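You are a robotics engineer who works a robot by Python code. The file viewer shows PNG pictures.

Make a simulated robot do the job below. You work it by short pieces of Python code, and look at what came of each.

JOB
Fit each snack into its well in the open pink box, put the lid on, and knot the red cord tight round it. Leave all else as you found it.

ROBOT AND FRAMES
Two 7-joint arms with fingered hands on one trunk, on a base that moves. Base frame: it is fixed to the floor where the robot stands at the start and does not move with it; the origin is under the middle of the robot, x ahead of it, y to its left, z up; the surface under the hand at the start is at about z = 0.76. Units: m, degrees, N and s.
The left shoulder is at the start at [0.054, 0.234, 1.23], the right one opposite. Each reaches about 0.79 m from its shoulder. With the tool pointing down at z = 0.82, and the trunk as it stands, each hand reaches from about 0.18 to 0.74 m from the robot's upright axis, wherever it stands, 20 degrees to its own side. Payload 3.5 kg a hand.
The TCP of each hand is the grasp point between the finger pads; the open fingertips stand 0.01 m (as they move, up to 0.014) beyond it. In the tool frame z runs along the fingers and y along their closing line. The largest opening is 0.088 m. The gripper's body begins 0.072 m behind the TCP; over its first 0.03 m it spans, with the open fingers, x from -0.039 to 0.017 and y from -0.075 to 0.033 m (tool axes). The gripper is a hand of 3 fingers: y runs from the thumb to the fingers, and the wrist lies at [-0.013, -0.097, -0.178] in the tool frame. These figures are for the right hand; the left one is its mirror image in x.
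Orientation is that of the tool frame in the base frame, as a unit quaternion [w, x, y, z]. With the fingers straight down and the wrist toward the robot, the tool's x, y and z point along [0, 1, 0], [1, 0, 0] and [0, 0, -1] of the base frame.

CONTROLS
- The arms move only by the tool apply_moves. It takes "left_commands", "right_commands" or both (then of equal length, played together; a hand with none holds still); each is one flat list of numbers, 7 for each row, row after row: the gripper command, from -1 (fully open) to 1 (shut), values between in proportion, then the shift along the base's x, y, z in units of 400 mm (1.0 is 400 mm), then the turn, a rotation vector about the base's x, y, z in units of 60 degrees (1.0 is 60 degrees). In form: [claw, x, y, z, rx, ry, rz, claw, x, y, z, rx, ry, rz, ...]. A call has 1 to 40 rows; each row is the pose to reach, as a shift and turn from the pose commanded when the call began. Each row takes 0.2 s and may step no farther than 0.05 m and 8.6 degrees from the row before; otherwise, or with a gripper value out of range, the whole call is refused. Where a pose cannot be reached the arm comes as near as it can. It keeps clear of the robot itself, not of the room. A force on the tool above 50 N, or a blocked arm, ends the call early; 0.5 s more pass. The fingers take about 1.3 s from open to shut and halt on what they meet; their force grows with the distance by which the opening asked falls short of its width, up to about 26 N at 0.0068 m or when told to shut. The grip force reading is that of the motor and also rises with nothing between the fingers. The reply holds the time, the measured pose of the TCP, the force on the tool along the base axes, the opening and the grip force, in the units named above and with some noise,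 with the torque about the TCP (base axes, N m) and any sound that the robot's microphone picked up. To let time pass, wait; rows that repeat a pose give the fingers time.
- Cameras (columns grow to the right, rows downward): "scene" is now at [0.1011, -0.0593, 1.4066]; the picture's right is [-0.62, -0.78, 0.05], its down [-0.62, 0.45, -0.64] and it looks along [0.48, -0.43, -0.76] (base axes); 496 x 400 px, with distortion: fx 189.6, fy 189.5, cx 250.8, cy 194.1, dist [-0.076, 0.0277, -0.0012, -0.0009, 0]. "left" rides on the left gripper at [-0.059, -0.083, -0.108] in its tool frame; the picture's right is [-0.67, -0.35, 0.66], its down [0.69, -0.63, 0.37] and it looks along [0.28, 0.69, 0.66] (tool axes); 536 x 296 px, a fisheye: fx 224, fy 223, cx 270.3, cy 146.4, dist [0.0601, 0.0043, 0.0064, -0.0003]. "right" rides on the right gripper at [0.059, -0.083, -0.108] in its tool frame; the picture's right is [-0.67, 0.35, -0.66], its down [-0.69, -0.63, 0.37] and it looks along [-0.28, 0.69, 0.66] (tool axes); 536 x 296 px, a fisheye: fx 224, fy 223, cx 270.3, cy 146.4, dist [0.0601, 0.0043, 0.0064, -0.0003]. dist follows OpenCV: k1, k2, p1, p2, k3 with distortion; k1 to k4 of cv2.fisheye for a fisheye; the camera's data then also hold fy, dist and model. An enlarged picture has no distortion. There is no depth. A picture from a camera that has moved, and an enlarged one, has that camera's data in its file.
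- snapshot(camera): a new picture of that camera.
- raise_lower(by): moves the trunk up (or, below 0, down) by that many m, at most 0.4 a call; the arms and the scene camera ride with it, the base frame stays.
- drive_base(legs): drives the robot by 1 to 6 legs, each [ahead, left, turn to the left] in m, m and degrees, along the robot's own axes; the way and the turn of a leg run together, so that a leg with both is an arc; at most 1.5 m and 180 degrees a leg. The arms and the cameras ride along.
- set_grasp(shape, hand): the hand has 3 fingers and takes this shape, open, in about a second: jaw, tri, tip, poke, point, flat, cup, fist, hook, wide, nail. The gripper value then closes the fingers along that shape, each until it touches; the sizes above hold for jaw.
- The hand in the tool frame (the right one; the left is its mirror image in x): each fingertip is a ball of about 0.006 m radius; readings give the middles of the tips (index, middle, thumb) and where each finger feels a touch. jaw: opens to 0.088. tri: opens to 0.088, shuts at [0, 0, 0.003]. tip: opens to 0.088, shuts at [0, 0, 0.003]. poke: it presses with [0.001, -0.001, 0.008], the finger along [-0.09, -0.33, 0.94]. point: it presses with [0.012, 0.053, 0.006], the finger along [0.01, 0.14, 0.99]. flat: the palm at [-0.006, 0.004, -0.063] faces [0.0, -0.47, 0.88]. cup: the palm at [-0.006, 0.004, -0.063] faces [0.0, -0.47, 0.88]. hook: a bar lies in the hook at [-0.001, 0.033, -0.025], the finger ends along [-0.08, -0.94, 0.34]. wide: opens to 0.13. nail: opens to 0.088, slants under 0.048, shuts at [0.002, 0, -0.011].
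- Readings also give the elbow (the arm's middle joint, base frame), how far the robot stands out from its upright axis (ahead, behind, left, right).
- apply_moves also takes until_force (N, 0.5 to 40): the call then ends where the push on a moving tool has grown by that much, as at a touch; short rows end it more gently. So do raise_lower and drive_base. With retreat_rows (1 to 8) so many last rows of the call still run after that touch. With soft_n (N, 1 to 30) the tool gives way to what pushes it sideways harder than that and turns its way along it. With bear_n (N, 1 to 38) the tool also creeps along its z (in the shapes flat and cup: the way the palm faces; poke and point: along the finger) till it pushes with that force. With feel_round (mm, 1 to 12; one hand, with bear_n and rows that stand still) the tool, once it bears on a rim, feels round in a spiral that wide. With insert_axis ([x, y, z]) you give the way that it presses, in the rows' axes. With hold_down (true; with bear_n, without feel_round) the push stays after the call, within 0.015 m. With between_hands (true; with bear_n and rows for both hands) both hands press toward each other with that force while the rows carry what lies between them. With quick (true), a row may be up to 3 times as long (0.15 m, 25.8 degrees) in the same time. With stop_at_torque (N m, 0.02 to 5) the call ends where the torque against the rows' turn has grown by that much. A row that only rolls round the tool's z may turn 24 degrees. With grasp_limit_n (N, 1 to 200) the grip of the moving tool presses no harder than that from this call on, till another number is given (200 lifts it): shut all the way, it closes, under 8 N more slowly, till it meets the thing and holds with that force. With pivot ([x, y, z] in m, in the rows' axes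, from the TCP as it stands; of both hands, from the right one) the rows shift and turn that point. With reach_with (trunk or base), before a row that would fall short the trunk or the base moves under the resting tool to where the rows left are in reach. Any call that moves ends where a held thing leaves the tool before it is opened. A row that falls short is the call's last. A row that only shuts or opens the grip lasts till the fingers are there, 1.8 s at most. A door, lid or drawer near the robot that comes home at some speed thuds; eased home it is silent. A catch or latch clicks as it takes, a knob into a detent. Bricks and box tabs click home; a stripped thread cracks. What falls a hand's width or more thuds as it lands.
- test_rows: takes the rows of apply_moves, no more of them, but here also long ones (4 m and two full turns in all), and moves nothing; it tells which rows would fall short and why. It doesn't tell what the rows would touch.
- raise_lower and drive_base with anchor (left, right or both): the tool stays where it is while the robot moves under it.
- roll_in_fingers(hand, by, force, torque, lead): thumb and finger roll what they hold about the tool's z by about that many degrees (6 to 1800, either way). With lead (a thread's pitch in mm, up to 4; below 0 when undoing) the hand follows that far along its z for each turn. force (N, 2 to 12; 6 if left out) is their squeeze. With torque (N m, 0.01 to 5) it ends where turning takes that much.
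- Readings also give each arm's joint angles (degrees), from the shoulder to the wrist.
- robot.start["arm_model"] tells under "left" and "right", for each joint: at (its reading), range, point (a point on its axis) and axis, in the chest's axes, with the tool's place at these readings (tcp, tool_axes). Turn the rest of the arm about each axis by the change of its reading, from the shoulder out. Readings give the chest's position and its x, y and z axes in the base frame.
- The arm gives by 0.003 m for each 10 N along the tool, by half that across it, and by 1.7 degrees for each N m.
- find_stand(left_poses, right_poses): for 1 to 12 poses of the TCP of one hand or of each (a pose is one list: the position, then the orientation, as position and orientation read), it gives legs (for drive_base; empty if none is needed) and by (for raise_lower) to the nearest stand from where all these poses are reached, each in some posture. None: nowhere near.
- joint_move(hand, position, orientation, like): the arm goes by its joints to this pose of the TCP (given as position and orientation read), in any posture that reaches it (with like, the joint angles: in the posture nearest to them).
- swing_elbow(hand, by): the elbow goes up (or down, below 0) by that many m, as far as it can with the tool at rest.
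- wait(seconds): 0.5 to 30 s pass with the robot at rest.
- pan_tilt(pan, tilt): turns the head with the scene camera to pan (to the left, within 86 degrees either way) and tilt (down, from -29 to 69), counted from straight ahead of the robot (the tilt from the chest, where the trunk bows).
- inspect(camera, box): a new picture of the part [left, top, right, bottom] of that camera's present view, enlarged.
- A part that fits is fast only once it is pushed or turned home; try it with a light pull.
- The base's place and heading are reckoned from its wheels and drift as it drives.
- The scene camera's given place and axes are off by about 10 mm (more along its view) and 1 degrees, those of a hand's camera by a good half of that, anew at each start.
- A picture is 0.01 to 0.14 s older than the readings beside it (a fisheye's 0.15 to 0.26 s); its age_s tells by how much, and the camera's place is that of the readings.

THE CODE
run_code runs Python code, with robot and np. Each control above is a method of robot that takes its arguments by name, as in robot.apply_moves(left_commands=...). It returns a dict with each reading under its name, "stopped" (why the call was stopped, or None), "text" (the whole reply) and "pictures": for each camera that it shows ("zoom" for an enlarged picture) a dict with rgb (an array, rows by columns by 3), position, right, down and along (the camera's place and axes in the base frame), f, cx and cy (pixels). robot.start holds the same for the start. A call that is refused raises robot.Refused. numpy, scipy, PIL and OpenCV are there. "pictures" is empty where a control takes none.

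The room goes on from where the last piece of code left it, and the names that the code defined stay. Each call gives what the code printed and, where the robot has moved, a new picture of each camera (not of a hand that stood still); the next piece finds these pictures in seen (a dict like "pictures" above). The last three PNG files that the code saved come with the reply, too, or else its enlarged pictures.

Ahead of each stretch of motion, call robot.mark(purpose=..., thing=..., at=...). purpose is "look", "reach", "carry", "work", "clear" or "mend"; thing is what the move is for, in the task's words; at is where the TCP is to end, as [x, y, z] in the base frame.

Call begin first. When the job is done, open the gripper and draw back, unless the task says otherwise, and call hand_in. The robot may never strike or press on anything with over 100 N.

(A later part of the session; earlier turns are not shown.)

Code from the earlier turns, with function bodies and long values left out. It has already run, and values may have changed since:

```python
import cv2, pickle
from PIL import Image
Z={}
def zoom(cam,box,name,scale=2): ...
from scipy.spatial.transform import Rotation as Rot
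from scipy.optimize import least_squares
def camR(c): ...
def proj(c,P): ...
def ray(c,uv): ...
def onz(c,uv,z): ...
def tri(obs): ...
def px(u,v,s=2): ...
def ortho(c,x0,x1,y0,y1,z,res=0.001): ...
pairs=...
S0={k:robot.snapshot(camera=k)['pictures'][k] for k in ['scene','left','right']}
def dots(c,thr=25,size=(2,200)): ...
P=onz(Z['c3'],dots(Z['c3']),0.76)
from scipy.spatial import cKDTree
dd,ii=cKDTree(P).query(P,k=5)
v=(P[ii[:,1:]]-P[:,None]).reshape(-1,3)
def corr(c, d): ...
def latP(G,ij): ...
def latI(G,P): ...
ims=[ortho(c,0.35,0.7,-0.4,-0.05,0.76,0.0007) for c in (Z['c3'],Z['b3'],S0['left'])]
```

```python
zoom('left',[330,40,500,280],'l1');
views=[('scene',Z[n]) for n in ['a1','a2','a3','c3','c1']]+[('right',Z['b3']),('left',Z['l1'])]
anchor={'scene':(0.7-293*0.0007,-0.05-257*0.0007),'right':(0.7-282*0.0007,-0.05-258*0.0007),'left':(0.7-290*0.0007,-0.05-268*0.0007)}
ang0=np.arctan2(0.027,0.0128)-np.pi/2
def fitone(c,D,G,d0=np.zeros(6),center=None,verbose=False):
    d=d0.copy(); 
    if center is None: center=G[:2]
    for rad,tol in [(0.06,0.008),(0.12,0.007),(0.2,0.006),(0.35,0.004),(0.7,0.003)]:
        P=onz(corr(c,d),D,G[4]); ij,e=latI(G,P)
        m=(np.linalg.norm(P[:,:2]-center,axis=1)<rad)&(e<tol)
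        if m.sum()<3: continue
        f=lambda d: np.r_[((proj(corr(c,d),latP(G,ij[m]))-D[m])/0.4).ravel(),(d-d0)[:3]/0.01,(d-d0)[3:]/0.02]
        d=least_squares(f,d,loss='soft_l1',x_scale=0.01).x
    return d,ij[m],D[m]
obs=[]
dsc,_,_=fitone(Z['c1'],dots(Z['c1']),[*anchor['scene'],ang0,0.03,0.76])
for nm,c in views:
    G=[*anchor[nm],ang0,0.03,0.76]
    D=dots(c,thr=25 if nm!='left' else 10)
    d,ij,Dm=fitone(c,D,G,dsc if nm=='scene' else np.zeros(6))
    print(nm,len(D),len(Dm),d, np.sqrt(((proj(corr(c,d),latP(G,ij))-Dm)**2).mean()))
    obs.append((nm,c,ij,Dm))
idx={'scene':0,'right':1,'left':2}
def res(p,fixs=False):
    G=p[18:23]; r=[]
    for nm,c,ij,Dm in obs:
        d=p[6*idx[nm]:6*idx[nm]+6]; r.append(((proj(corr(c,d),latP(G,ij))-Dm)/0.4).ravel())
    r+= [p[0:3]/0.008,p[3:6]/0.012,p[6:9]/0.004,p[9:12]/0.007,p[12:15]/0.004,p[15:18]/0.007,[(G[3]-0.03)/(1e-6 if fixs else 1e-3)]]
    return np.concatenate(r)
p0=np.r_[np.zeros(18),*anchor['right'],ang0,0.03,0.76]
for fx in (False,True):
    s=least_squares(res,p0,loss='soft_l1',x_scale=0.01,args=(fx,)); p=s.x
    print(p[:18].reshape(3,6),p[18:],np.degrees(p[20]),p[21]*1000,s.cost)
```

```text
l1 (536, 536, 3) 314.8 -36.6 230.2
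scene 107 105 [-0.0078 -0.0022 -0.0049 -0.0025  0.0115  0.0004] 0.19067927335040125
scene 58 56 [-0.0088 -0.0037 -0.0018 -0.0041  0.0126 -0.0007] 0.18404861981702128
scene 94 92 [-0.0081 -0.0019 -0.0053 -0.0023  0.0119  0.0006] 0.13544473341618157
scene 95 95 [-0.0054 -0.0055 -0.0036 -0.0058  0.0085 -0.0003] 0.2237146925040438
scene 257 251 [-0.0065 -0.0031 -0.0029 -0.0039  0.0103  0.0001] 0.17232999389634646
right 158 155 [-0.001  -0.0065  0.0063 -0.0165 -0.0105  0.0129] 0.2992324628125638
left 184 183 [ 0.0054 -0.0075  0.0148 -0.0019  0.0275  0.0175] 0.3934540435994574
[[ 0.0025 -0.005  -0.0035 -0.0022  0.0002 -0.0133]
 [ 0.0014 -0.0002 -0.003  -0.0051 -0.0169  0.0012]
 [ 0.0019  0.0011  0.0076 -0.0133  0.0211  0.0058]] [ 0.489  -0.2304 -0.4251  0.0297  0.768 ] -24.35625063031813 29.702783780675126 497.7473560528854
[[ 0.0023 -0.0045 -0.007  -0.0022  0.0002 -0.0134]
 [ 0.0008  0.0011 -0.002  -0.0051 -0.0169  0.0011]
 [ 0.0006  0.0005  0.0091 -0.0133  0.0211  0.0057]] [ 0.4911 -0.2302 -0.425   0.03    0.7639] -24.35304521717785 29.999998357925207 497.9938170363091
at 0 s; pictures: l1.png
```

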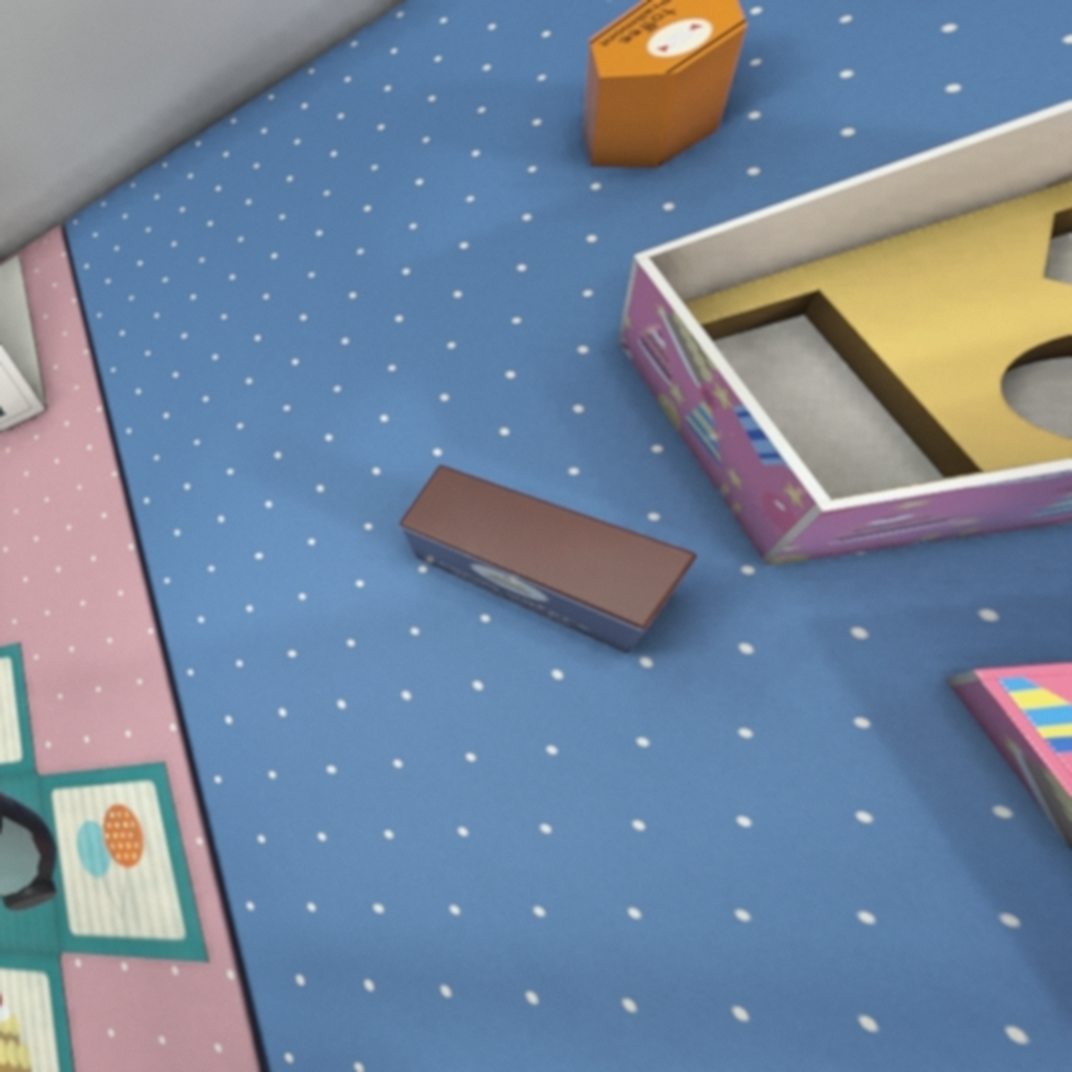

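```python
def latP(G,ij):
    x0,y0,ang,s,z=G[:5]; s2=G[5] if len(G)>5 else s
    n=ij[:,1]*s2; t=(ij[:,0]+0.5*ij[:,1])*s
    return np.stack([x0+n*np.cos(ang)-t*np.sin(ang),y0+n*np.sin(ang)+t*np.cos(ang),np.full(len(n),z)],1)
def latI(G,P):
    x0,y0,ang,s,z=G[:5]; s2=G[5] if len(G)>5 else s
    dx=P[:,0]-x0; dy=P[:,1]-y0
    n=dx*np.cos(ang)+dy*np.sin(ang); t=-dx*np.sin(ang)+dy*np.cos(ang)
    j=np.round(n/s2); i=np.round(t/s-0.5*j); ij=np.stack([i,j],1)
    return ij,np.linalg.norm(latP(G,ij)[:,:2]-P[:,:2],axis=1)
def res(p,parts=False):
    G=p[18:24]; r=[]
    for nm,c,ij,Dm in obs:
        d=p[6*idx[nm]:6*idx[nm]+6]; r.append(((proj(corr(c,d),latP(G,ij))-Dm)/0.3).ravel())
    if parts: return r
    r+= [p[0:3]/0.008,p[3:6]/0.012,p[6:9]/0.004,p[9:12]/0.007,p[12:15]/0.004,p[15:18]/0.007,[(G[4]-0.76)/0.003]]
    return np.concatenate(r)
p0=np.r_[np.zeros(18),*anchor['right'],ang0,0.03,0.76,0.03]
s=least_squares(res,p0,loss='soft_l1',x_scale=0.01); p=s.x
print(p[:18].reshape(3,6),p[18:],np.degrees(p[20]),p[21]*1000,p[23]*1000,s.cost)
print([np.sqrt((r**2).mean())*0.3 for r in res(p,True)])
G0=p[18:24].copy(); MT={k:p[6*i:6*i+6].copy() for k,i in idx.items()}
camof={'a1':'scene','a2':'scene','a3':'scene','c3':'scene','c1':'scene','b3':'right','l1':'left','c2':'left'}
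pairs['boxFL'].append(('l1',637,256)); pairs['boxNL'].append(('l1',827,509)); pairs['waf1'].append(('l1',441,465)); pairs['waf2'].append(('l1',401,523)); pairs['waf3'].append(('l1',696,555)); pairs['waf4'].append(('l1',641,627)); pairs['lidFL'].append(('l1',975,669))
PT={}
for k,o in pairs.items():
    PT[k],e=tri([(corr(Z[n],MT[camof[n]]),px(u,v)) for n,u,v in o]); print(k,PT[k],e)
```

```text
[[ 0.0035 -0.0007 -0.0063  0.0029 -0.0028 -0.0124]
 [-0.0006  0.0009 -0.0008 -0.0059 -0.0138  0.0015]
 [ 0.0012 -0.0002  0.0092 -0.0119  0.0158  0.005 ]] [ 0.4936 -0.2302 -0.4249  0.0301  0.7613  0.0303] -24.343672742077274 30.089791579422492 30.277322350914716 334.17950178840795
[np.float64(0.15679361408038928), np.float64(0.14815521180190955), np.float64(0.11742846157157372), np.float64(0.2561878619051622), np.float64(0.2825872974833281), np.float64(0.1315568996832365), np.float64(0.12049057516297143)]
boxFL [ 0.6043 -0.3444  0.8382] [0.0006, 0.0004, 0.0005]
boxNL [ 0.5006 -0.2903  0.8381] [0.0008, 0.0004, 0.0007]
boxNR [ 0.4281 -0.4331  0.8361] [0.0002, 0.0002]
boxFR [ 0.5288 -0.4855  0.8389] [0.0004, 0.0004]
boxNLb [ 0.5037 -0.2914  0.7563] [0.0001, 0.0001]
boxNRb [ 0.4229 -0.4305  0.768 ] [0.0007, 0.0007]
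lidFL [ 0.4478 -0.2875  0.7843] [0.0011, 0.0016, 0.0006]
lidFR [ 0.3663 -0.4344  0.7892] [0.0, 0.0]
lidNR [ 0.2561 -0.3774  0.7855] [0.0, 0.0]
lidNL [ 0.335  -0.2281  0.7846] [0.0002, 0.0002]
cord1 [ 0.2641 -0.4126  0.7614] [0.0001, 0.0001]
waf1 [ 0.5885 -0.234   0.8274] [0.0003, 0.0003, 0.0002]
waf2 [ 0.579  -0.2032  0.827 ] [0.0005, 0.0006, 0.0001]
waf3 [ 0.5093 -0.2593  0.828 ] [0.0007, 0.0005, 0.0005]
waf4 [ 0.5001 -0.2287  0.8271] [0.0009, 0.0008, 0.001]
waf4b [ 0.499  -0.2285  0.7643] [0.0007, 0.0007]
waf3b [ 0.509  -0.2593  0.7636] [0.0008, 0.0008]
at 0 s; pictures: none, as the robot has not moved
```

```python
C={n:corr(Z[n],MT[k]) for n,k in camof.items()}
print('well top',tri([(C['a1'],px(364,424)),(C['l1'],px(819,290))]), tri([(C['a1'],px(364,424)),(C['b3'],px(735,375))]))
print('well floor',tri([(C['a1'],px(367,460)),(C['l1'],px(806,315))]))
print('hex top',tri([(C['a1'],px(312,163)),(C['l1'],px(664,73))]),tri([(C['a1'],px(268,136)),(C['l1'],px(598,77))]))
zoom('left',[455,70,536,180],'l2'); C['l2']=corr(Z['l2'],MT['left'])
bx=np.mean([PT[k] for k in ['boxFL','boxNL','boxNR','boxFR']],0)
u=(PT['boxFL']+PT['boxFR']-PT['boxNL']-PT['boxNR'])/2; v=(PT['boxFL']+PT['boxNL']-PT['boxFR']-PT['boxNR'])/2
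print(bx,np.linalg.norm(u),np.linalg.norm(v),np.degrees(np.arctan2(u[1],u[0])),np.degrees(np.arctan2(v[1],v[0]))-90)
def orthoF(c,cen,yaw,hx,hy,z,res=0.0003):
    a=np.radians(yaw); xs=np.arange(hx,-hx,-res); ys=np.arange(hy,-hy,-res)
    X,Y=np.meshgrid(xs,ys,indexing='ij'); X=X.ravel(); Y=Y.ravel()
    P=np.stack([cen[0]+X*np.cos(a)-Y*np.sin(a),cen[1]+X*np.sin(a)+Y*np.cos(a),np.full(X.size,z)],1)
    uv=proj(c,P).astype(np.float32).reshape(len(xs),len(ys),2)
    return cv2.remap(c['rgb'],uv[...,0],uv[...,1],cv2.INTER_CUBIC)
```

```text
well top (array([ 0.5662, -0.3838,  0.7876]), [0.0002, 0.0002]) (array([ 0.524 , -0.3518,  0.8352]), [0.0076, 0.0076])
well floor (array([ 0.5662, -0.3849,  0.7657]), [0.0004, 0.0004])
hex top (array([ 0.6677, -0.4302,  0.8249]), [0.0005, 0.0005]) (array([ 0.6889, -0.4225,  0.8267]), [0.0006, 0.0006])
l2 (536, 536, 3) 224.2 55.0 480.6
[ 0.5155 -0.3883  0.8378] 0.1152320349929108 0.1600569027476804 -27.519061608642367 -27.530309191160008
at 0 s; pictures: l2.png
```

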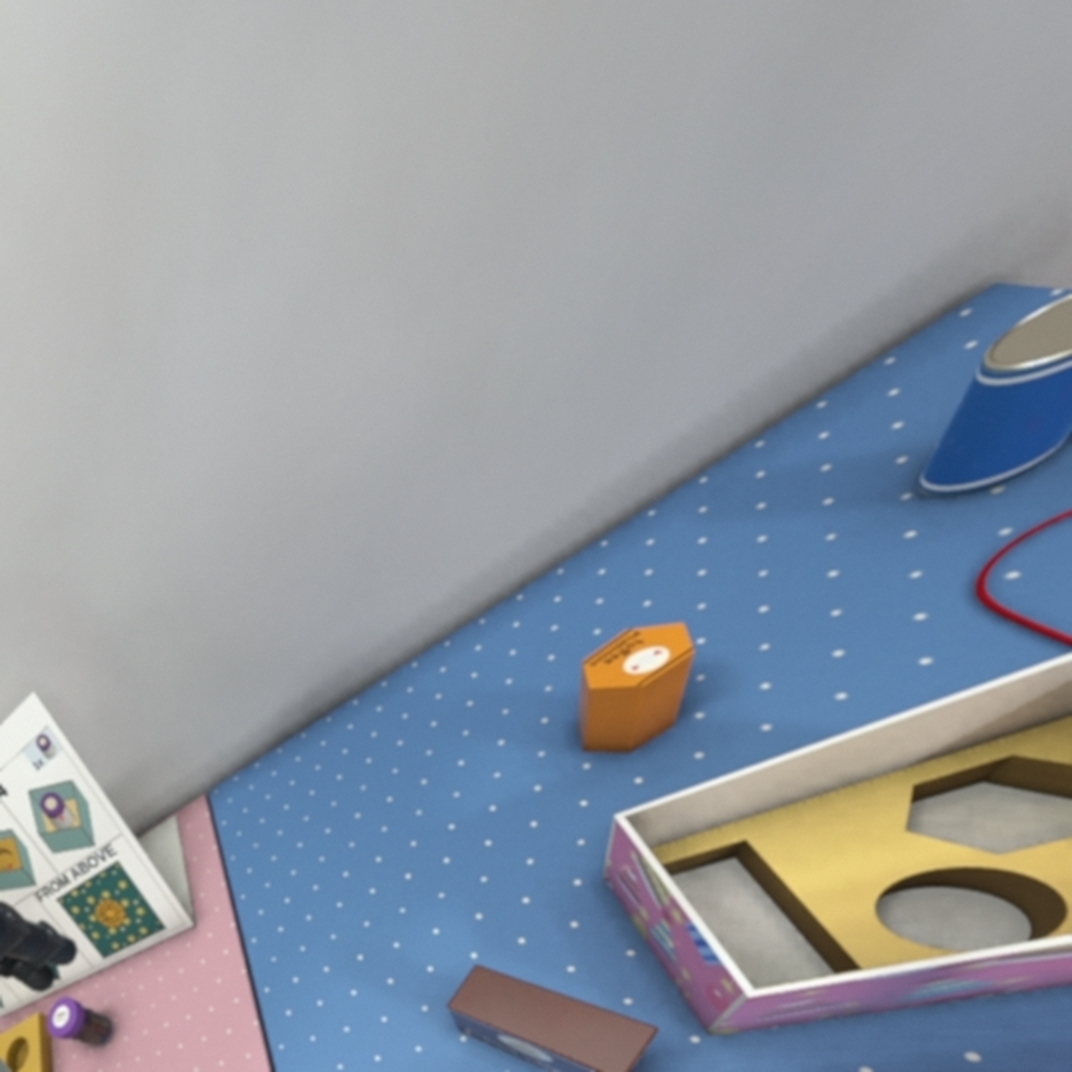

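```python
def grid(im,hx,hy,res,step=0.01):
    im=im.copy()
    for k in np.arange(-20,21):
        r=int(round((hx-k*step)/res)); c=int(round((hy-k*step)/res))
        if 0<=r<im.shape[0]: im[r,::4]=(0,255,255) if k else (255,0,0)
        if 0<=c<im.shape[1]: im[::4,c]=(0,255,255) if k else (255,0,0)
    return im
a=[grid(orthoF(C[n],bx,-27.52,0.07,0.09,0.7876,0.00025),0.07,0.09,0.00025) for n in ['a1','l2']]
Image.fromarray(np.concatenate(a,1)).save('o.png')
a=[grid(orthoF(C['a3'],c,-27.52,0.04,0.04,0.826,0.0002),0.04,0.04,0.0002) for c in [(0.69,-0.445),(0.655,-0.65)]]+[grid(orthoF(C['a3'],c,-27.52,0.04,0.04,0.762,0.0002),0.04,0.04,0.0002) for c in [(0.655,-0.65)]]
Image.fromarray(np.concatenate(a,1)).save('o2.png')
# cord
cp=[onz(C['a2'],[px(*q) for q in [(750,521),(700,440),(655,345),(620,240),(580,110)]],0.764), onz(C['a1'],[px(*q) for q in [(720,410),(680,330),(652,250),(670,205),(730,186),(800,205),(850,270),(905,368)]],0.764), onz(C['a2'],[px(*q) for q in [(780,160),(850,325),(900,410),(953,481)]],0.764)]
cp=np.concatenate(cp); print(cp, np.linalg.norm(np.diff(cp,axis=0),axis=1).sum())
print(onz(C['c1'],[px(484,57),px(674,430),px(50,563),px(78,96)],0.762))
```

```text
[[ 0.2633 -0.4113  0.764 ]
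 [ 0.2994 -0.4203  0.764 ]
 [ 0.3412 -0.4359  0.764 ]
 [ 0.3875 -0.4596  0.764 ]
 [ 0.4496 -0.493   0.764 ]
 [ 0.507  -0.519   0.764 ]
 [ 0.5515 -0.5354  0.764 ]
 [ 0.596  -0.5572  0.764 ]
 [ 0.6138 -0.5826  0.764 ]
 [ 0.6081 -0.6131  0.764 ]
 [ 0.5806 -0.6307  0.764 ]
 [ 0.537  -0.6202  0.764 ]
 [ 0.4803 -0.5984  0.764 ]
 [ 0.3782 -0.545   0.764 ]
 [ 0.3015 -0.5068  0.764 ]
 [ 0.2624 -0.4934  0.764 ]
 [ 0.229  -0.4864  0.764 ]] 0.8409568498172736
[[ 0.7459 -0.782   0.762 ]
 [ 0.1587 -0.5066  0.762 ]
 [ 0.4059  0.0338  0.762 ]
 [ 0.9998 -0.2297  0.762 ]]
at 0 s; pictures: o.png, o2.png
```

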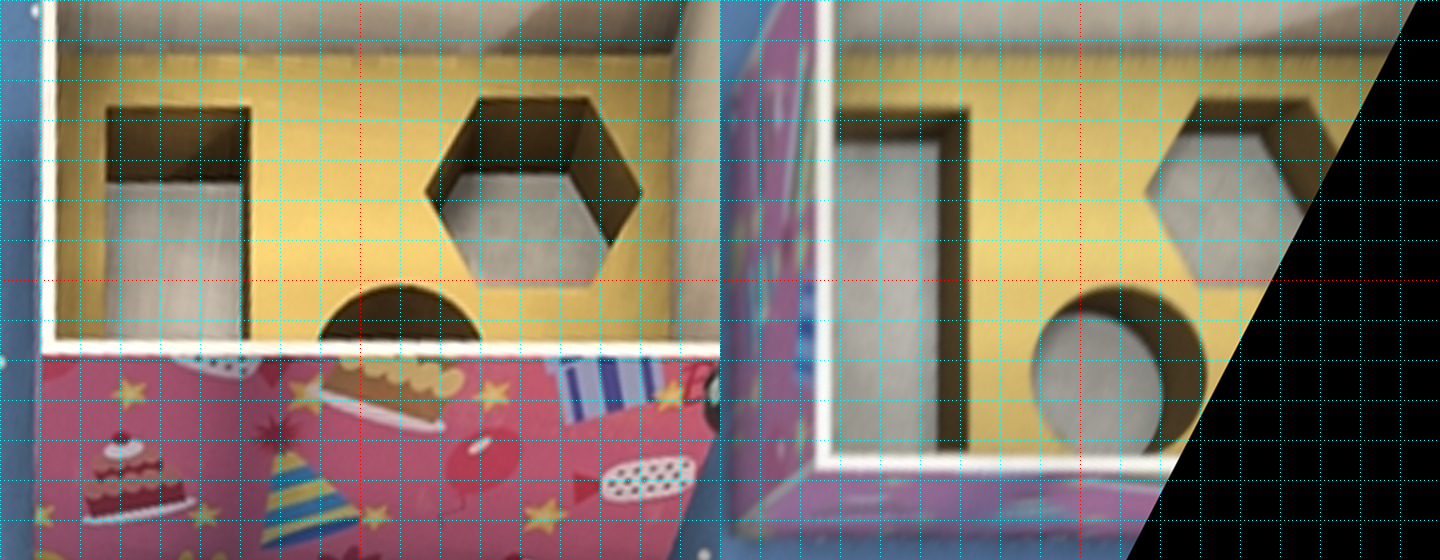

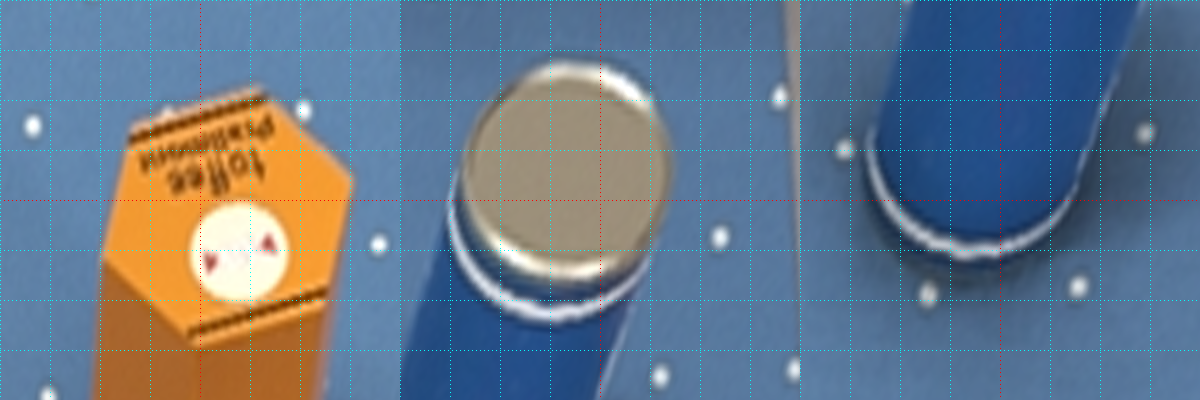

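```python
zoom('scene',[90,240,330,400],'d1')
zoom('right',[0,100,130,296],'d2')
def Q(yaw,pitch=0,roll=0):
    # tool down, wrist toward the robot at yaw 0; pitch>0 leans fingers forward (away from wrist)
    R0=np.array([[0,1,0],[1,0,0],[0,0,-1]]).T.astype(float)
    return Rot.from_euler('z',yaw,degrees=True)*Rot.from_euler('y',-pitch,degrees=True)*Rot.from_euler('x',roll,degrees=True)*Rot.from_matrix(R0)
def q4(R): x,y,z,w=R.as_quat(); return [float(w),float(x),float(y),float(z)]
def R4(q): return Rot.from_quat([q[1],q[2],q[3],q[0]])
def B(u,v,z,cen=None,yaw=None):
    cen=bx if cen is None else cen; a=np.radians(-27.52 if yaw is None else yaw)
    return np.array([cen[0]+u*np.cos(a)-v*np.sin(a),cen[1]+u*np.sin(a)+v*np.cos(a),z])
Y=-27.52
rp=[list(B(0.25,-0.161,0.815))+q4(Q(Y+20)),list(B(0.178,0.025,0.815))+q4(Q(Y+16)),list(B(0.022,-0.0435,0.83))+q4(Q(Y+60)),list(B(-0.0235,-0.01,0.83))+q4(Q(Y+60))]
lp=[[0.544,-0.231,0.815]+q4(Q(Y-45)),list(B(0,0.0455,0.83))+q4(Q(Y-90))]
r=robot.find_stand(left_poses=[[float(x) for x in p] for p in lp],right_poses=[[float(x) for x in p] for p in rp]); print(r['text'])
```

```text
d1 (394, 496, 3) 371.0 331.3 -36.8
d2 (536, 536, 3) 214.9 460.5 75.1
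legs: [[0.075, -0.225, 0.0]]
by: -0.2
at 0 s; pictures: scene, d1.png, d2.png
```

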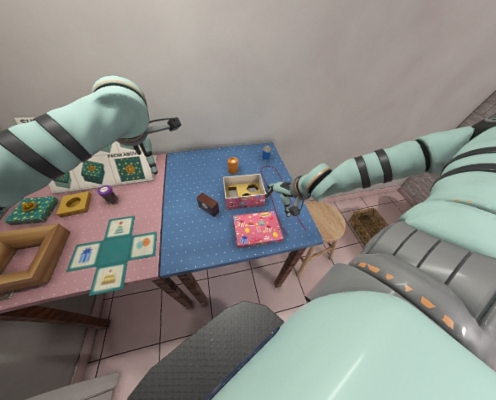

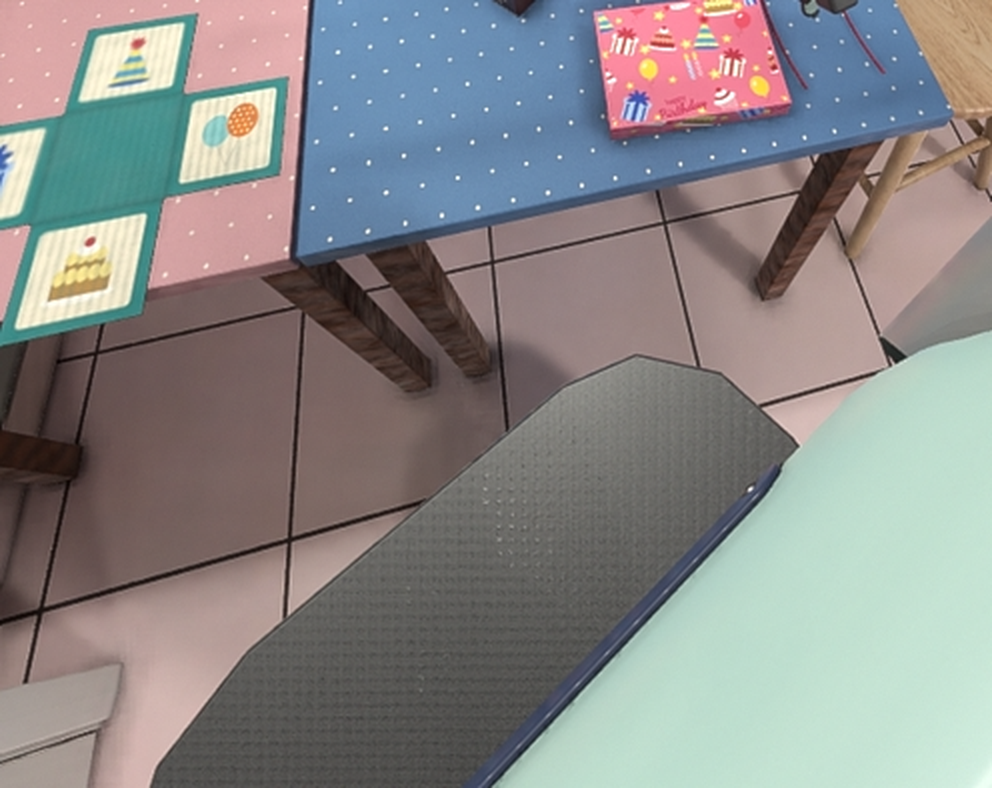

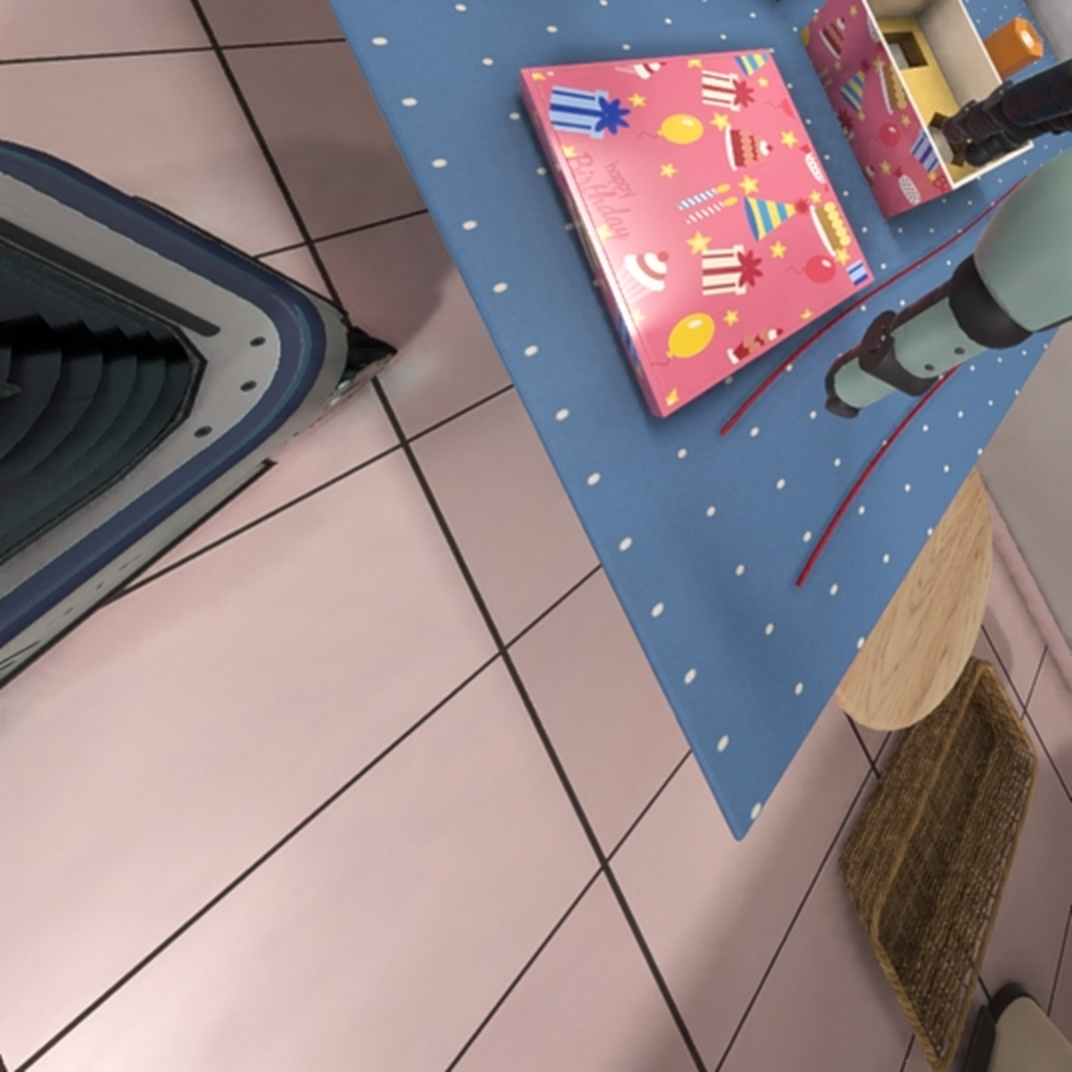

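```python
C['d1']=corr(Z['d1'],MT['scene']); C['d2']=corr(Z['d2'],MT['right'])
print('legs',onz(C['d1'],[px(765,299),px(780,295),px(470,378),px(490,372),px(410,392),px(852,258)],0))
print('corner',tri([(C['d2'],px(395,350)),(C['c2'],px(757,836))]),tri([(C['d2'],px(320,340)),(C['c2'],px(772,858))]),tri([(C['d2'],px(205,360)),(C['c2'],px(815,905))]))
for z in (0.05,0.2,0.3,0.4):
    print(z,onz(C['d2'],[px(395,350),px(330,340),px(0,145),px(0,685),px(205,360)],z)[:,:2].round(3).tolist())
print('gray',onz(C['d1'],[px(635,355),px(720,372),px(565,385),px(245,655),px(797,445)],1.0))
```

```text
legs [[ 0.2115 -0.4713  0.    ]
 [ 0.2    -0.4971  0.    ]
 [ 0.4175 -0.0043  0.    ]
 [ 0.4053 -0.0341  0.    ]
 [ 0.4582  0.0808  0.    ]
 [ 0.1649 -0.6469  0.    ]]
corner (array([ 0.327 , -0.1934,  0.9197]), [0.1443, 0.1443]) (array([ 0.2694, -0.108 ,  0.6025]), [0.1344, 0.1344]) (array([ 0.1566, -0.0049,  0.2524]), [0.1085, 0.1085])
0.05 [[0.212, -0.184], [0.191, -0.125], [0.205, 0.236], [-0.098, -0.199], [0.129, -0.063]]
0.2 [[0.217, -0.206], [0.199, -0.156], [0.21, 0.15], [-0.045, -0.218], [0.146, -0.103]]
0.3 [[0.22, -0.22], [0.204, -0.176], [0.214, 0.093], [-0.01, -0.231], [0.158, -0.13]]
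0.4 [[0.223, -0.234], [0.21, -0.196], [0.218, 0.035], [0.025, -0.244], [0.17, -0.157]]
gray [[ 0.1502 -0.1115  1.    ]
 [ 0.1193 -0.1399  1.    ]
 [ 0.1603 -0.0776  1.    ]
 [ 0.1598  0.0705  1.    ]
 [ 0.0754 -0.1491  1.    ]]
at 0 s; pictures: none, as the robot has not moved
```

```python
TA=np.degrees(G0[2])
def NT(n,t): a=G0[2]; return np.array([n*np.cos(a)-t*np.sin(a),n*np.sin(a)+t*np.cos(a)])
def rel(p,R,stand,h):
    Rz=Rot.from_euler('z',-h,degrees=True); q=Rz.apply(np.array(p)-np.r_[stand,0]); return [float(x) for x in q]+q4(Rz*R)
can=B(0.2506,-0.161,0.815); hexp=B(0.178,0.025,0.815)
for n,t in [(0.10,-0.13),(0.11,-0.13)]:
  st=NT(n,t)
  for nm,hand,p,R in [('can0','r',can,Q(Y)),('can20','r',can,Q(Y+20)),('can0p15','r',can,Q(Y,15)),('hex16','r',hexp,Q(Y+16)),('hexL','l',hexp,Q(Y-44)),('well','r',B(0.022,-0.0435,0.83),Q(Y+60)),('wafw','l',B(0,0.0455,0.83),Q(Y-90)),('pullfar','l',B(0.2,0.0,0.86),Q(Y-45)),('pullnear','r',B(-0.2,0,0.86),Q(Y+90))]:
    P=[rel(p,R,st,TA)]
    r=robot.find_stand(**({'left_poses':P} if hand=='l' else {'right_poses':P})); print(n,t,nm,np.round(P[0][:3],3),r['text'].replace('\n',' '))
```

```text
0.1 -0.13 can0 [ 0.771 -0.186  0.815] legs: [[0.15, 0.075, 0.0]] by: -0.2
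0.1 -0.13 can20 [ 0.771 -0.186  0.815] legs: [[0.15, 0.0, 0.0]] by: -0.2
0.1 -0.13 can0p15 [ 0.771 -0.186  0.815] legs: [[0.075, 0.0, 0.0]] by: -0.2
0.1 -0.13 hex16 [0.709 0.004 0.815] legs: [[0.15, 0.0, 0.0]] by: -0.1
0.1 -0.13 hexL [0.709 0.004 0.815] legs: [[0.075, 0.0, 0.0]] by: -0.2
0.1 -0.13 well [ 0.549 -0.056  0.83 ] legs: [[0.075, 0.0, 0.0]] by: 0.0
0.1 -0.13 wafw [0.532 0.034 0.83 ] legs: [] by: -0.2
0.1 -0.13 pullfar [ 0.729 -0.022  0.86 ] legs: [[0.075, -0.075, 0.0]] by: -0.2
0.1 -0.13 pullnear [ 0.33 -0.    0.86] legs: [] by: 0.0
0.11 -0.13 can0 [ 0.761 -0.186  0.815] legs: [[0.15, 0.0, 0.0]] by: -0.1
0.11 -0.13 can20 [ 0.761 -0.186  0.815] legs: [[0.15, 0.0, 0.0]] by: -0.2
0.11 -0.13 can0p15 [ 0.761 -0.186  0.815] legs: [[0.15, 0.0, 0.0]] by: -0.1
0.11 -0.13 hex16 [0.699 0.004 0.815] legs: [[0.15, 0.0, 0.0]] by: -0.1
0.11 -0.13 hexL [0.699 0.004 0.815] legs: [[0.075, 0.0, 0.0]] by: -0.2
0.11 -0.13 well [ 0.539 -0.056  0.83 ] legs: [[0.075, 0.0, 0.0]] by: 0.0
0.11 -0.13 wafw [0.522 0.034 0.83 ] legs: [] by: -0.1
0.11 -0.13 pullfar [ 0.719 -0.022  0.86 ] legs: [[0.15, 0.0, 0.0]] by: -0.1
0.11 -0.13 pullnear [ 0.32 -0.    0.86] legs: [] by: 0.0
at 0 s; pictures: scene
```

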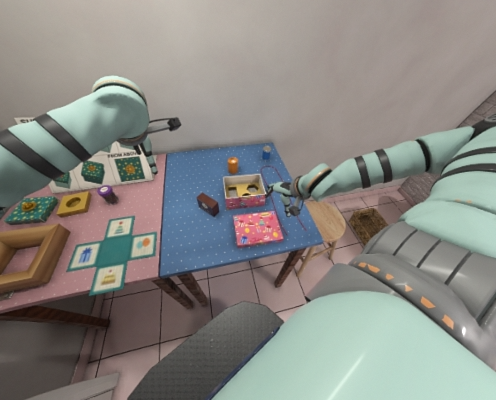

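```python
AM=robot.start['arm_model']
def fk(hand,q,pts=False):
    m=AM[hand]; R=np.eye(3); t=np.zeros(3); P=[];Ax=[]
    for i in range(7):
        a=np.array(m['axis'][i]); a/=np.linalg.norm(a); p=np.array(m['point'][i])
        P.append(R@p+t); Ax.append(R@a)
        Ri=Rot.from_rotvec(a*np.radians(q[i]-m['at'][i])).as_matrix()
        t=R@(p-Ri@p)+t; R=R@Ri
    T=np.array(m['tool_axes']).T
    out=(R@np.array(m['tcp'])+t, R@T)
    return out+(np.array(P),np.array(Ax)) if pts else out
def ik(hand,p,R,q0,it=60):
    lo,hi=np.array(AM[hand]['range']).T; lo=lo+4; hi=hi-4; q=np.clip(np.array(q0,float),lo,hi); Rm=R.as_matrix()
    for _ in range(it):
        x,T,P,A=fk(hand,q,True); e=np.r_[p-x,0.2*Rot.from_matrix(Rm@T.T).as_rotvec()]
        if np.linalg.norm(e)<1e-4: break
        J=np.concatenate([np.cross(A,x-P),0.2*A],1).T
        free=np.ones(7)
        for _ in range(2):
            Jf=J*free; dq=Jf.T@np.linalg.solve(Jf@Jf.T+4e-4*np.eye(6),e)
            free=free*~(((q>=hi)&(dq>0))|((q<=lo)&(dq<0)))
        dq=np.degrees(dq); dq*=min(1,15/np.abs(dq).max()); q=np.clip(q+dq,lo,hi)
    return q,np.linalg.norm(e)
CH0=np.array(robot.start['chest position']); CA0=np.array(robot.start['chest axes']).T
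def tochest(p,R,st,h,by):
    Rz=Rot.from_euler('z',-h,degrees=True); q=Rz.apply(np.array(p)-np.r_[st,by]); Rc=Rot.from_matrix(CA0).inv()
    return Rc.apply(q-CH0), Rc*Rz*R
QN={'right':AM['right']['at'],'left':AM['right']['at']}
for hnd in ['left','right']:
    x,T,P,A=fk(hnd,AM[hnd]['at'],True); print(CA0@x+CH0, robot.start[hnd+'_position'])
    q=np.array(AM[hnd]['at']); q[3]=6; x,T,P,A=fk(hnd,q,True); print('sh-wrist',np.linalg.norm(P[5]-P[1]),CA0@P[1]+CH0, T.T@(P[5]-x),T.T@(P[6]-x))
def chk(hand,p,R,st,h,by):
    pc,Rc=tochest(p,R,st,h,by); best=None
    for q0 in (AM['right']['at'],AM['left']['at'],[50,40,-40,60,60,-70,90],[50,30,-30,50,-60,60,0]):
        q,e=ik(hand,pc,Rc,q0)
        if best is None or e<best[1]-1e-4: best=(q,e)
        if e<2e-4: break
    return best
for n,t,h,by in [(0.10,-0.13,TA,-0.2),(0.10,-0.13,-10,-0.2),(0.10,-0.13,0,-0.2),(0.10,-0.13,0,-0.1)]:
  st=NT(n,t); print(n,t,h,by)
  for nm,hand,p,R in [('can0','right',can,Q(Y)),('can0p15','right',can,Q(Y,15)),('can0p30','right',can,Q(Y,30)),('hex16','right',hexp,Q(Y+16)),('hexL','left',hexp,Q(Y-44)),('well','right',B(0.022,-0.0435,0.83),Q(Y+60)),('wafw','left',B(0,0.0455,0.83),Q(Y-90)),('pullfar','left',B(0.2,0.0,0.86),Q(Y-45)),('pullfarR','right',B(0.2,0.0,0.86),Q(Y+45)),('pullnear','right',B(-0.2,0,0.86),Q(Y+90))]:
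    q,e=chk(hand,p,R,st,h,by); print('  ',nm,q.round(0),round(e,4))
```

```text
[ 0.549  -0.0971  1.0848] [0.5512, -0.0999, 1.0809]
sh-wrist 0.5892842707039277 [0.0529 0.2339 1.2298] [ 0.0127 -0.0968 -0.1778] [ 0.0127 -0.0638 -0.1339]
[ 0.3247 -0.3802  0.9185] [0.3274, -0.3815, 0.9149]
sh-wrist 0.589217504720791 [ 0.0245 -0.2404  1.2131] [-0.0127 -0.0969 -0.1779] [-0.0127 -0.0638 -0.134 ]
0.1 -0.13 -24.343672742077274 -0.2
   can0 [ 85.  22. -54.  21.  72. -59.  38.] 0.0272
   can0p15 [ 80.  22. -44.  28.  50. -50.  43.] 0.0
   can0p30 [ 68.  27. -43.  49.  23. -45.  64.] 0.0001
   hex16 [ 92.   2. -47.  11.  69. -60.  32.] 0.0088
   hexL [ 94.   7. -87.   6. -70.  59. 126.] 0.0238
   well [ 68.  39. -47.  87.  97. -80.  19.] 0.0
   wafw [ 75.  34. -52.  72. 126. -89. -22.] 0.0
   pullfar [ 98.  13. -87.  21. -74.  54. 138.] 0.0431
   pullfarR [ 90.  13. -43.  21.  90. -66.  -4.] 0.0305
   pullnear [ 66.  42. -48. 126. 107. -88.  29.] 0.0
0.1 -0.13 -10 -0.2
   can0 [ 71.  43. -40.  44.  68. -75.  50.] 0.0001
   can0p15 [ 60.  48. -36.  64.  50. -67.  62.] 0.0
   can0p30 [ 50.  48. -33.  74.  26. -58.  72.] 0.0
   hex16 [ 73.  32. -44.  57.  67. -82.  59.] 0.0
   hexL [ 91.   0. -63.  24. 101. -50. -12.] 0.0694
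   well [ 56.  61. -41. 104.  97. -76.  28.] 0.0
   wafw [ 86.   9. -51.  42. 128. -95. -35.] 0.0
   pullfar [ 94.  -2. -57.  23.  97. -52. -10.] 0.0914
   pullfarR [ 79.  35. -40.  42.  91. -77.  10.] 0.0
   pullnear [ 56.  58. -39. 139. 105. -86.  39.] 0.0
0.1 -0.13 0 -0.2
   can0 [ 57.  61. -35.  63.  73. -80.  59.] 0.0
   can0p15 [ 46.  64. -30.  78.  53. -70.  70.] 0.0
   can0p30 [ 36.  62. -25.  86.  28. -62.  80.] 0.0
   hex16 [ 63.  48. -40.  74.  70. -88.  69.] 0.0001
   hexL [ 93.  -8. -67.  25. 102. -43. -14.] 0.1013
   well [ 43.  77. -34. 113.  97. -69.  31.] 0.0
   wafw [101. -10. -79.  11. -74.  93.  70.] 0.0125
   pullfar [101. -17. -74.   6. -78.  47. 129.] 0.1262
   pullfarR [ 67.  53. -38.  63.  94. -79.  22.] 0.0
   pullnear [-62. 132.  69. 140. 100. -35.  26.] 0.0018
0.1 -0.13 0 -0.1
   can0 [ 51.  55. -37.  56.  64. -66.  56.] 0.0001
   can0p15 [ 40.  56. -31.  70.  40. -57.  69.] 0.0
   can0p30 [ 31.  52. -25.  76.  11. -50.  82.] 0.0
   hex16 [ 55.  42. -42.  68.  58. -75.  64.] 0.0001
   hexL [ 82. -12. -65.  22.  93. -38. -19.] 0.1225
   well [ 37.  72. -42. 109.  83. -56.  26.] 0.0
   wafw [ 92. -15. -84.   6. -70.  84.  66.] 0.0229
   pullfar [ 90. -19. -65.   9. 106. -38. -29.] 0.1338
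   pullfarR [ 60.  49. -41.  60.  87. -66.  15.] 0.0
   pullnear [  11.   10.   -4.  140.  108. -152.   39.] 0.0089
at 0 s; pictures: none, as the robot has not moved
```

```python
waf=np.mean([PT[k] for k in ['waf1','waf2','waf3','waf4']],0)
for n,t,h,by in [(0.10,-0.13,-12,-0.15),(0.10,-0.16,-12,-0.15),(0.10,-0.16,-12,-0.2),(0.10,-0.16,-16,-0.18)]:
  st=NT(n,t); print(n,t,h,by,st)
  for nm,hand,p,R in [('can0','right',can,Q(Y)),('can20','right',can,Q(Y+20)),('can40','right',can,Q(Y+40)),('canup','right',can+[0,0,0.1],Q(Y+20)),('hex16','right',hexp,Q(Y+16)),('well','right',B(0.022,-0.0435,0.83),Q(Y+60)),('waf','left',waf,Q(Y-45)),('wafw','left',B(0,0.0455,0.83),Q(Y-90)),('wafwup','left',B(0,0.0455,0.92),Q(Y-90)),('lid','right',B(-0.17,-0.01,0.775),Q(Y)),('lidL','left',B(-0.17,-0.01,0.775),Q(Y)),('boxL','left',B(0,0.085,0.79),Q(Y)),('boxR','right',B(0,-0.085,0.79),Q(Y))]:
    q,e=chk(hand,p,R,st,h,by); print('  ',nm,q.round(0),round(e,4))
```

```text
0.1 -0.13 -12 -0.15 [ 0.0375 -0.1597]
   can0 [ 71.  36. -41.  33.  64. -66.  43.] 0.0
   can20 [ 73.  36. -39.  23.  81. -60.   7.] 0.0001
   can40 [ 77.  34. -40.  11. 102. -62. -27.] 0.0122
   canup [ 79.  41. -38.  32.  84. -74.  17.] 0.0001
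   hex16 [ 71.  26. -45.  50.  62. -74.  55.] 0.0
   well [ 54.  56. -45. 100.  91. -71.  24.] 0.0001
   waf [ 62.  38. -50.  94.  90. -75.  20.] 0.0001
   wafw [ 80.  11. -54.  45. 124. -90. -38.] 0.0001
   wafwup [ 88.  14. -50.  48. 130. -98. -28.] 0.0001
   lid [  20.   11.  -42.  132.   54. -160.  125.] 0.0001
   lidL [  42.    4.  -58.  112.   51. -131.  106.] 0.0001
   boxL [ 63.  17. -53.  84.  56. -93.  80.] 0.0001
   boxR [  43.   48.  -42.  115.   64. -112.  108.] 0.0
0.1 -0.16 -12 -0.15 [ 0.0252 -0.187 ]
   can0 [ 73.  33. -42.  31.  63. -66.  46.] 0.0001
   can20 [ 75.  33. -39.  23.  78. -60.  10.] 0.0001
   can40 [ 78.  31. -40.  11.  99. -61. -24.] 0.0115
   canup [ 81.  38. -39.  31.  82. -74.  20.] 0.0
   hex16 [ 75.  21. -46.  43.  60. -72.  54.] 0.0001
   well [ 56.  51. -46.  99.  88. -73.  27.] 0.0001
   waf [ 61.  42. -50.  94.  93. -74.  15.] 0.0
   wafw [ 79.  16. -54.  48. 127. -91. -39.] 0.0
   wafwup [ 86.  18. -51.  51. 133. -99. -29.] 0.0
   lid [  22.    6.  -43.  127.   51. -160.  125.] 0.0001
   lidL [  41.    9.  -57.  116.   53. -131.  105.] 0.0
   boxL [ 61.  21. -52.  86.  57. -92.  77.] 0.0
   boxR [  46.   43.  -44.  112.   64. -115.  111.] 0.0
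0.1 -0.16 -12 -0.2 [ 0.0252 -0.187 ]
   can0 [ 76.  36. -42.  36.  66. -73.  49.] 0.0
   can20 [ 77.  37. -39.  30.  80. -68.  17.] 0.0
   can40 [ 83.  33. -39.  11.  99. -68. -20.] 0.0077
   canup [ 87.  39. -39.  27.  84. -79.  20.] 0.0001
   hex16 [ 78.  24. -45.  47.  65. -79.  57.] 0.0001
   well [ 60.  53. -44. 100.  94. -79.  31.] 0.0
   waf [ 66.  44. -47.  95.  99. -79.  20.] 0.0001
   wafw [ 83.  17. -53.  51. 130. -95. -33.] 0.0
   wafwup [  91.   19.  -49.   49.  137. -104.  -25.] 0.0001
   lid [  16.  -13.  -34.  130.   32. -159.   99.] 0.0
   lidL [  50.    9.  -55.  120.   71. -144.  119.] 0.0001
   boxL [ 66.  23. -51.  89.  65. -99.  81.] 0.0
   boxR [  53.   47.  -45.  115.   75. -121.  117.] 0.0
0.1 -0.16 -16 -0.18 [ 0.0252 -0.187 ]
   can0 [ 84.  23. -43.  11.  65. -60.  34.] 0.0025
   can20 [ 83.  26. -41.  11.  81. -58.   4.] 0.0069
   can40 [ 79.  31. -43.  21.  98. -63. -16.] 0.0227
   canup [ 92.  28. -40.  11.  84. -70.   9.] 0.0059
   hex16 [ 82.  14. -46.  33.  63. -70.  49.] 0.0001
   well [ 62.  47. -46.  95.  92. -78.  27.] 0.0
   waf [ 61.  49. -47. 100.  96. -76.  21.] 0.0
   wafw [ 78.  24. -54.  59. 128. -91. -31.] 0.0
   wafwup [  86.   26.  -50.   59.  135. -100.  -22.] 0.0001
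   lid [  18.   -9.  -38.  126.   32. -152.   99.] 0.0001
   lidL [  44.   11.  -54.  122.   65. -143.  117.] 0.0
   boxL [ 62.  27. -50.  93.  63. -99.  83.] 0.0001
   boxR [  53.   41.  -46.  110.   69. -118.  111.] 0.0
at 0 s; pictures: none, as the robot has not moved
```

```python
ST=dict(robot.start)
def upd(r,show=True):
    for k,v in r.items():
        if k not in('pictures','text'): ST[k]=v
    if show: print(r['text'])
    return r
robot.mark(purpose='reach',thing='snacks',at=[0.55,-0.10,0.93])
r=upd(robot.drive_base(legs=[[0.05,-0.165,-11.5]],anchor='left'))
```

```text
t: 4.0
left_position: [0.552, -0.1043, 1.082]
left_orientation: [0.002, 0.708, 0.706, -0.001]
left_force: [0.7, 0.2, 0.3]
left_torque: [-0.01, 0.01, 0.0]
left_gripper_width: 0.0879
left_finger_force: 0.1
left_shape: jaw
left_fingertips: [[-0.0052, 0.0491, 0.0018], [0.0084, 0.0502, 0.0032], [-0.0001, -0.0501, 0.0014]]
left_joint angles: [76.8, 61.1, -57.9, 118.5, 93.3, -112.7, 118.8]
left_elbow: [0.4002, 0.1887, 1.2287]
right_position: [0.2762, -0.6121, 0.9152]
right_orientation: [-0.002, 0.774, 0.633, 0.0]
right_force: [-0.8, -0.4, -0.5]
right_torque: [0.02, 0.0, 0.02]
right_gripper_width: 0.0876
right_finger_force: 0.1
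right_shape: jaw
right_fingertips: [[0.0048, 0.049, 0.0021], [-0.0091, 0.0495, 0.0029], [-0.0003, -0.0503, 0.0008]]
right_joint angles: [-21.6, 102.1, -9.8, 134.6, 39.6, -42.8, 87.7]
right_elbow: [-0.0323, -0.7063, 1.2621]
trunk travel left (down, up): [-0.288, 0.167]
robot x, y, heading: [0.0287, -0.172, -11.8]
stands out: [0.556, 0.262, 0.494, 0.61]
chest position: [0.0275, -0.1717, 1.2119]
chest axes: [[0.9764, -0.2019, -0.0768], [0.2026, 0.9793, 0.0006], [0.0751, -0.0161, 0.997]]
head pan, tilt: [-38.7, 46.4]
at 4 s; pictures: scene, right, left
```

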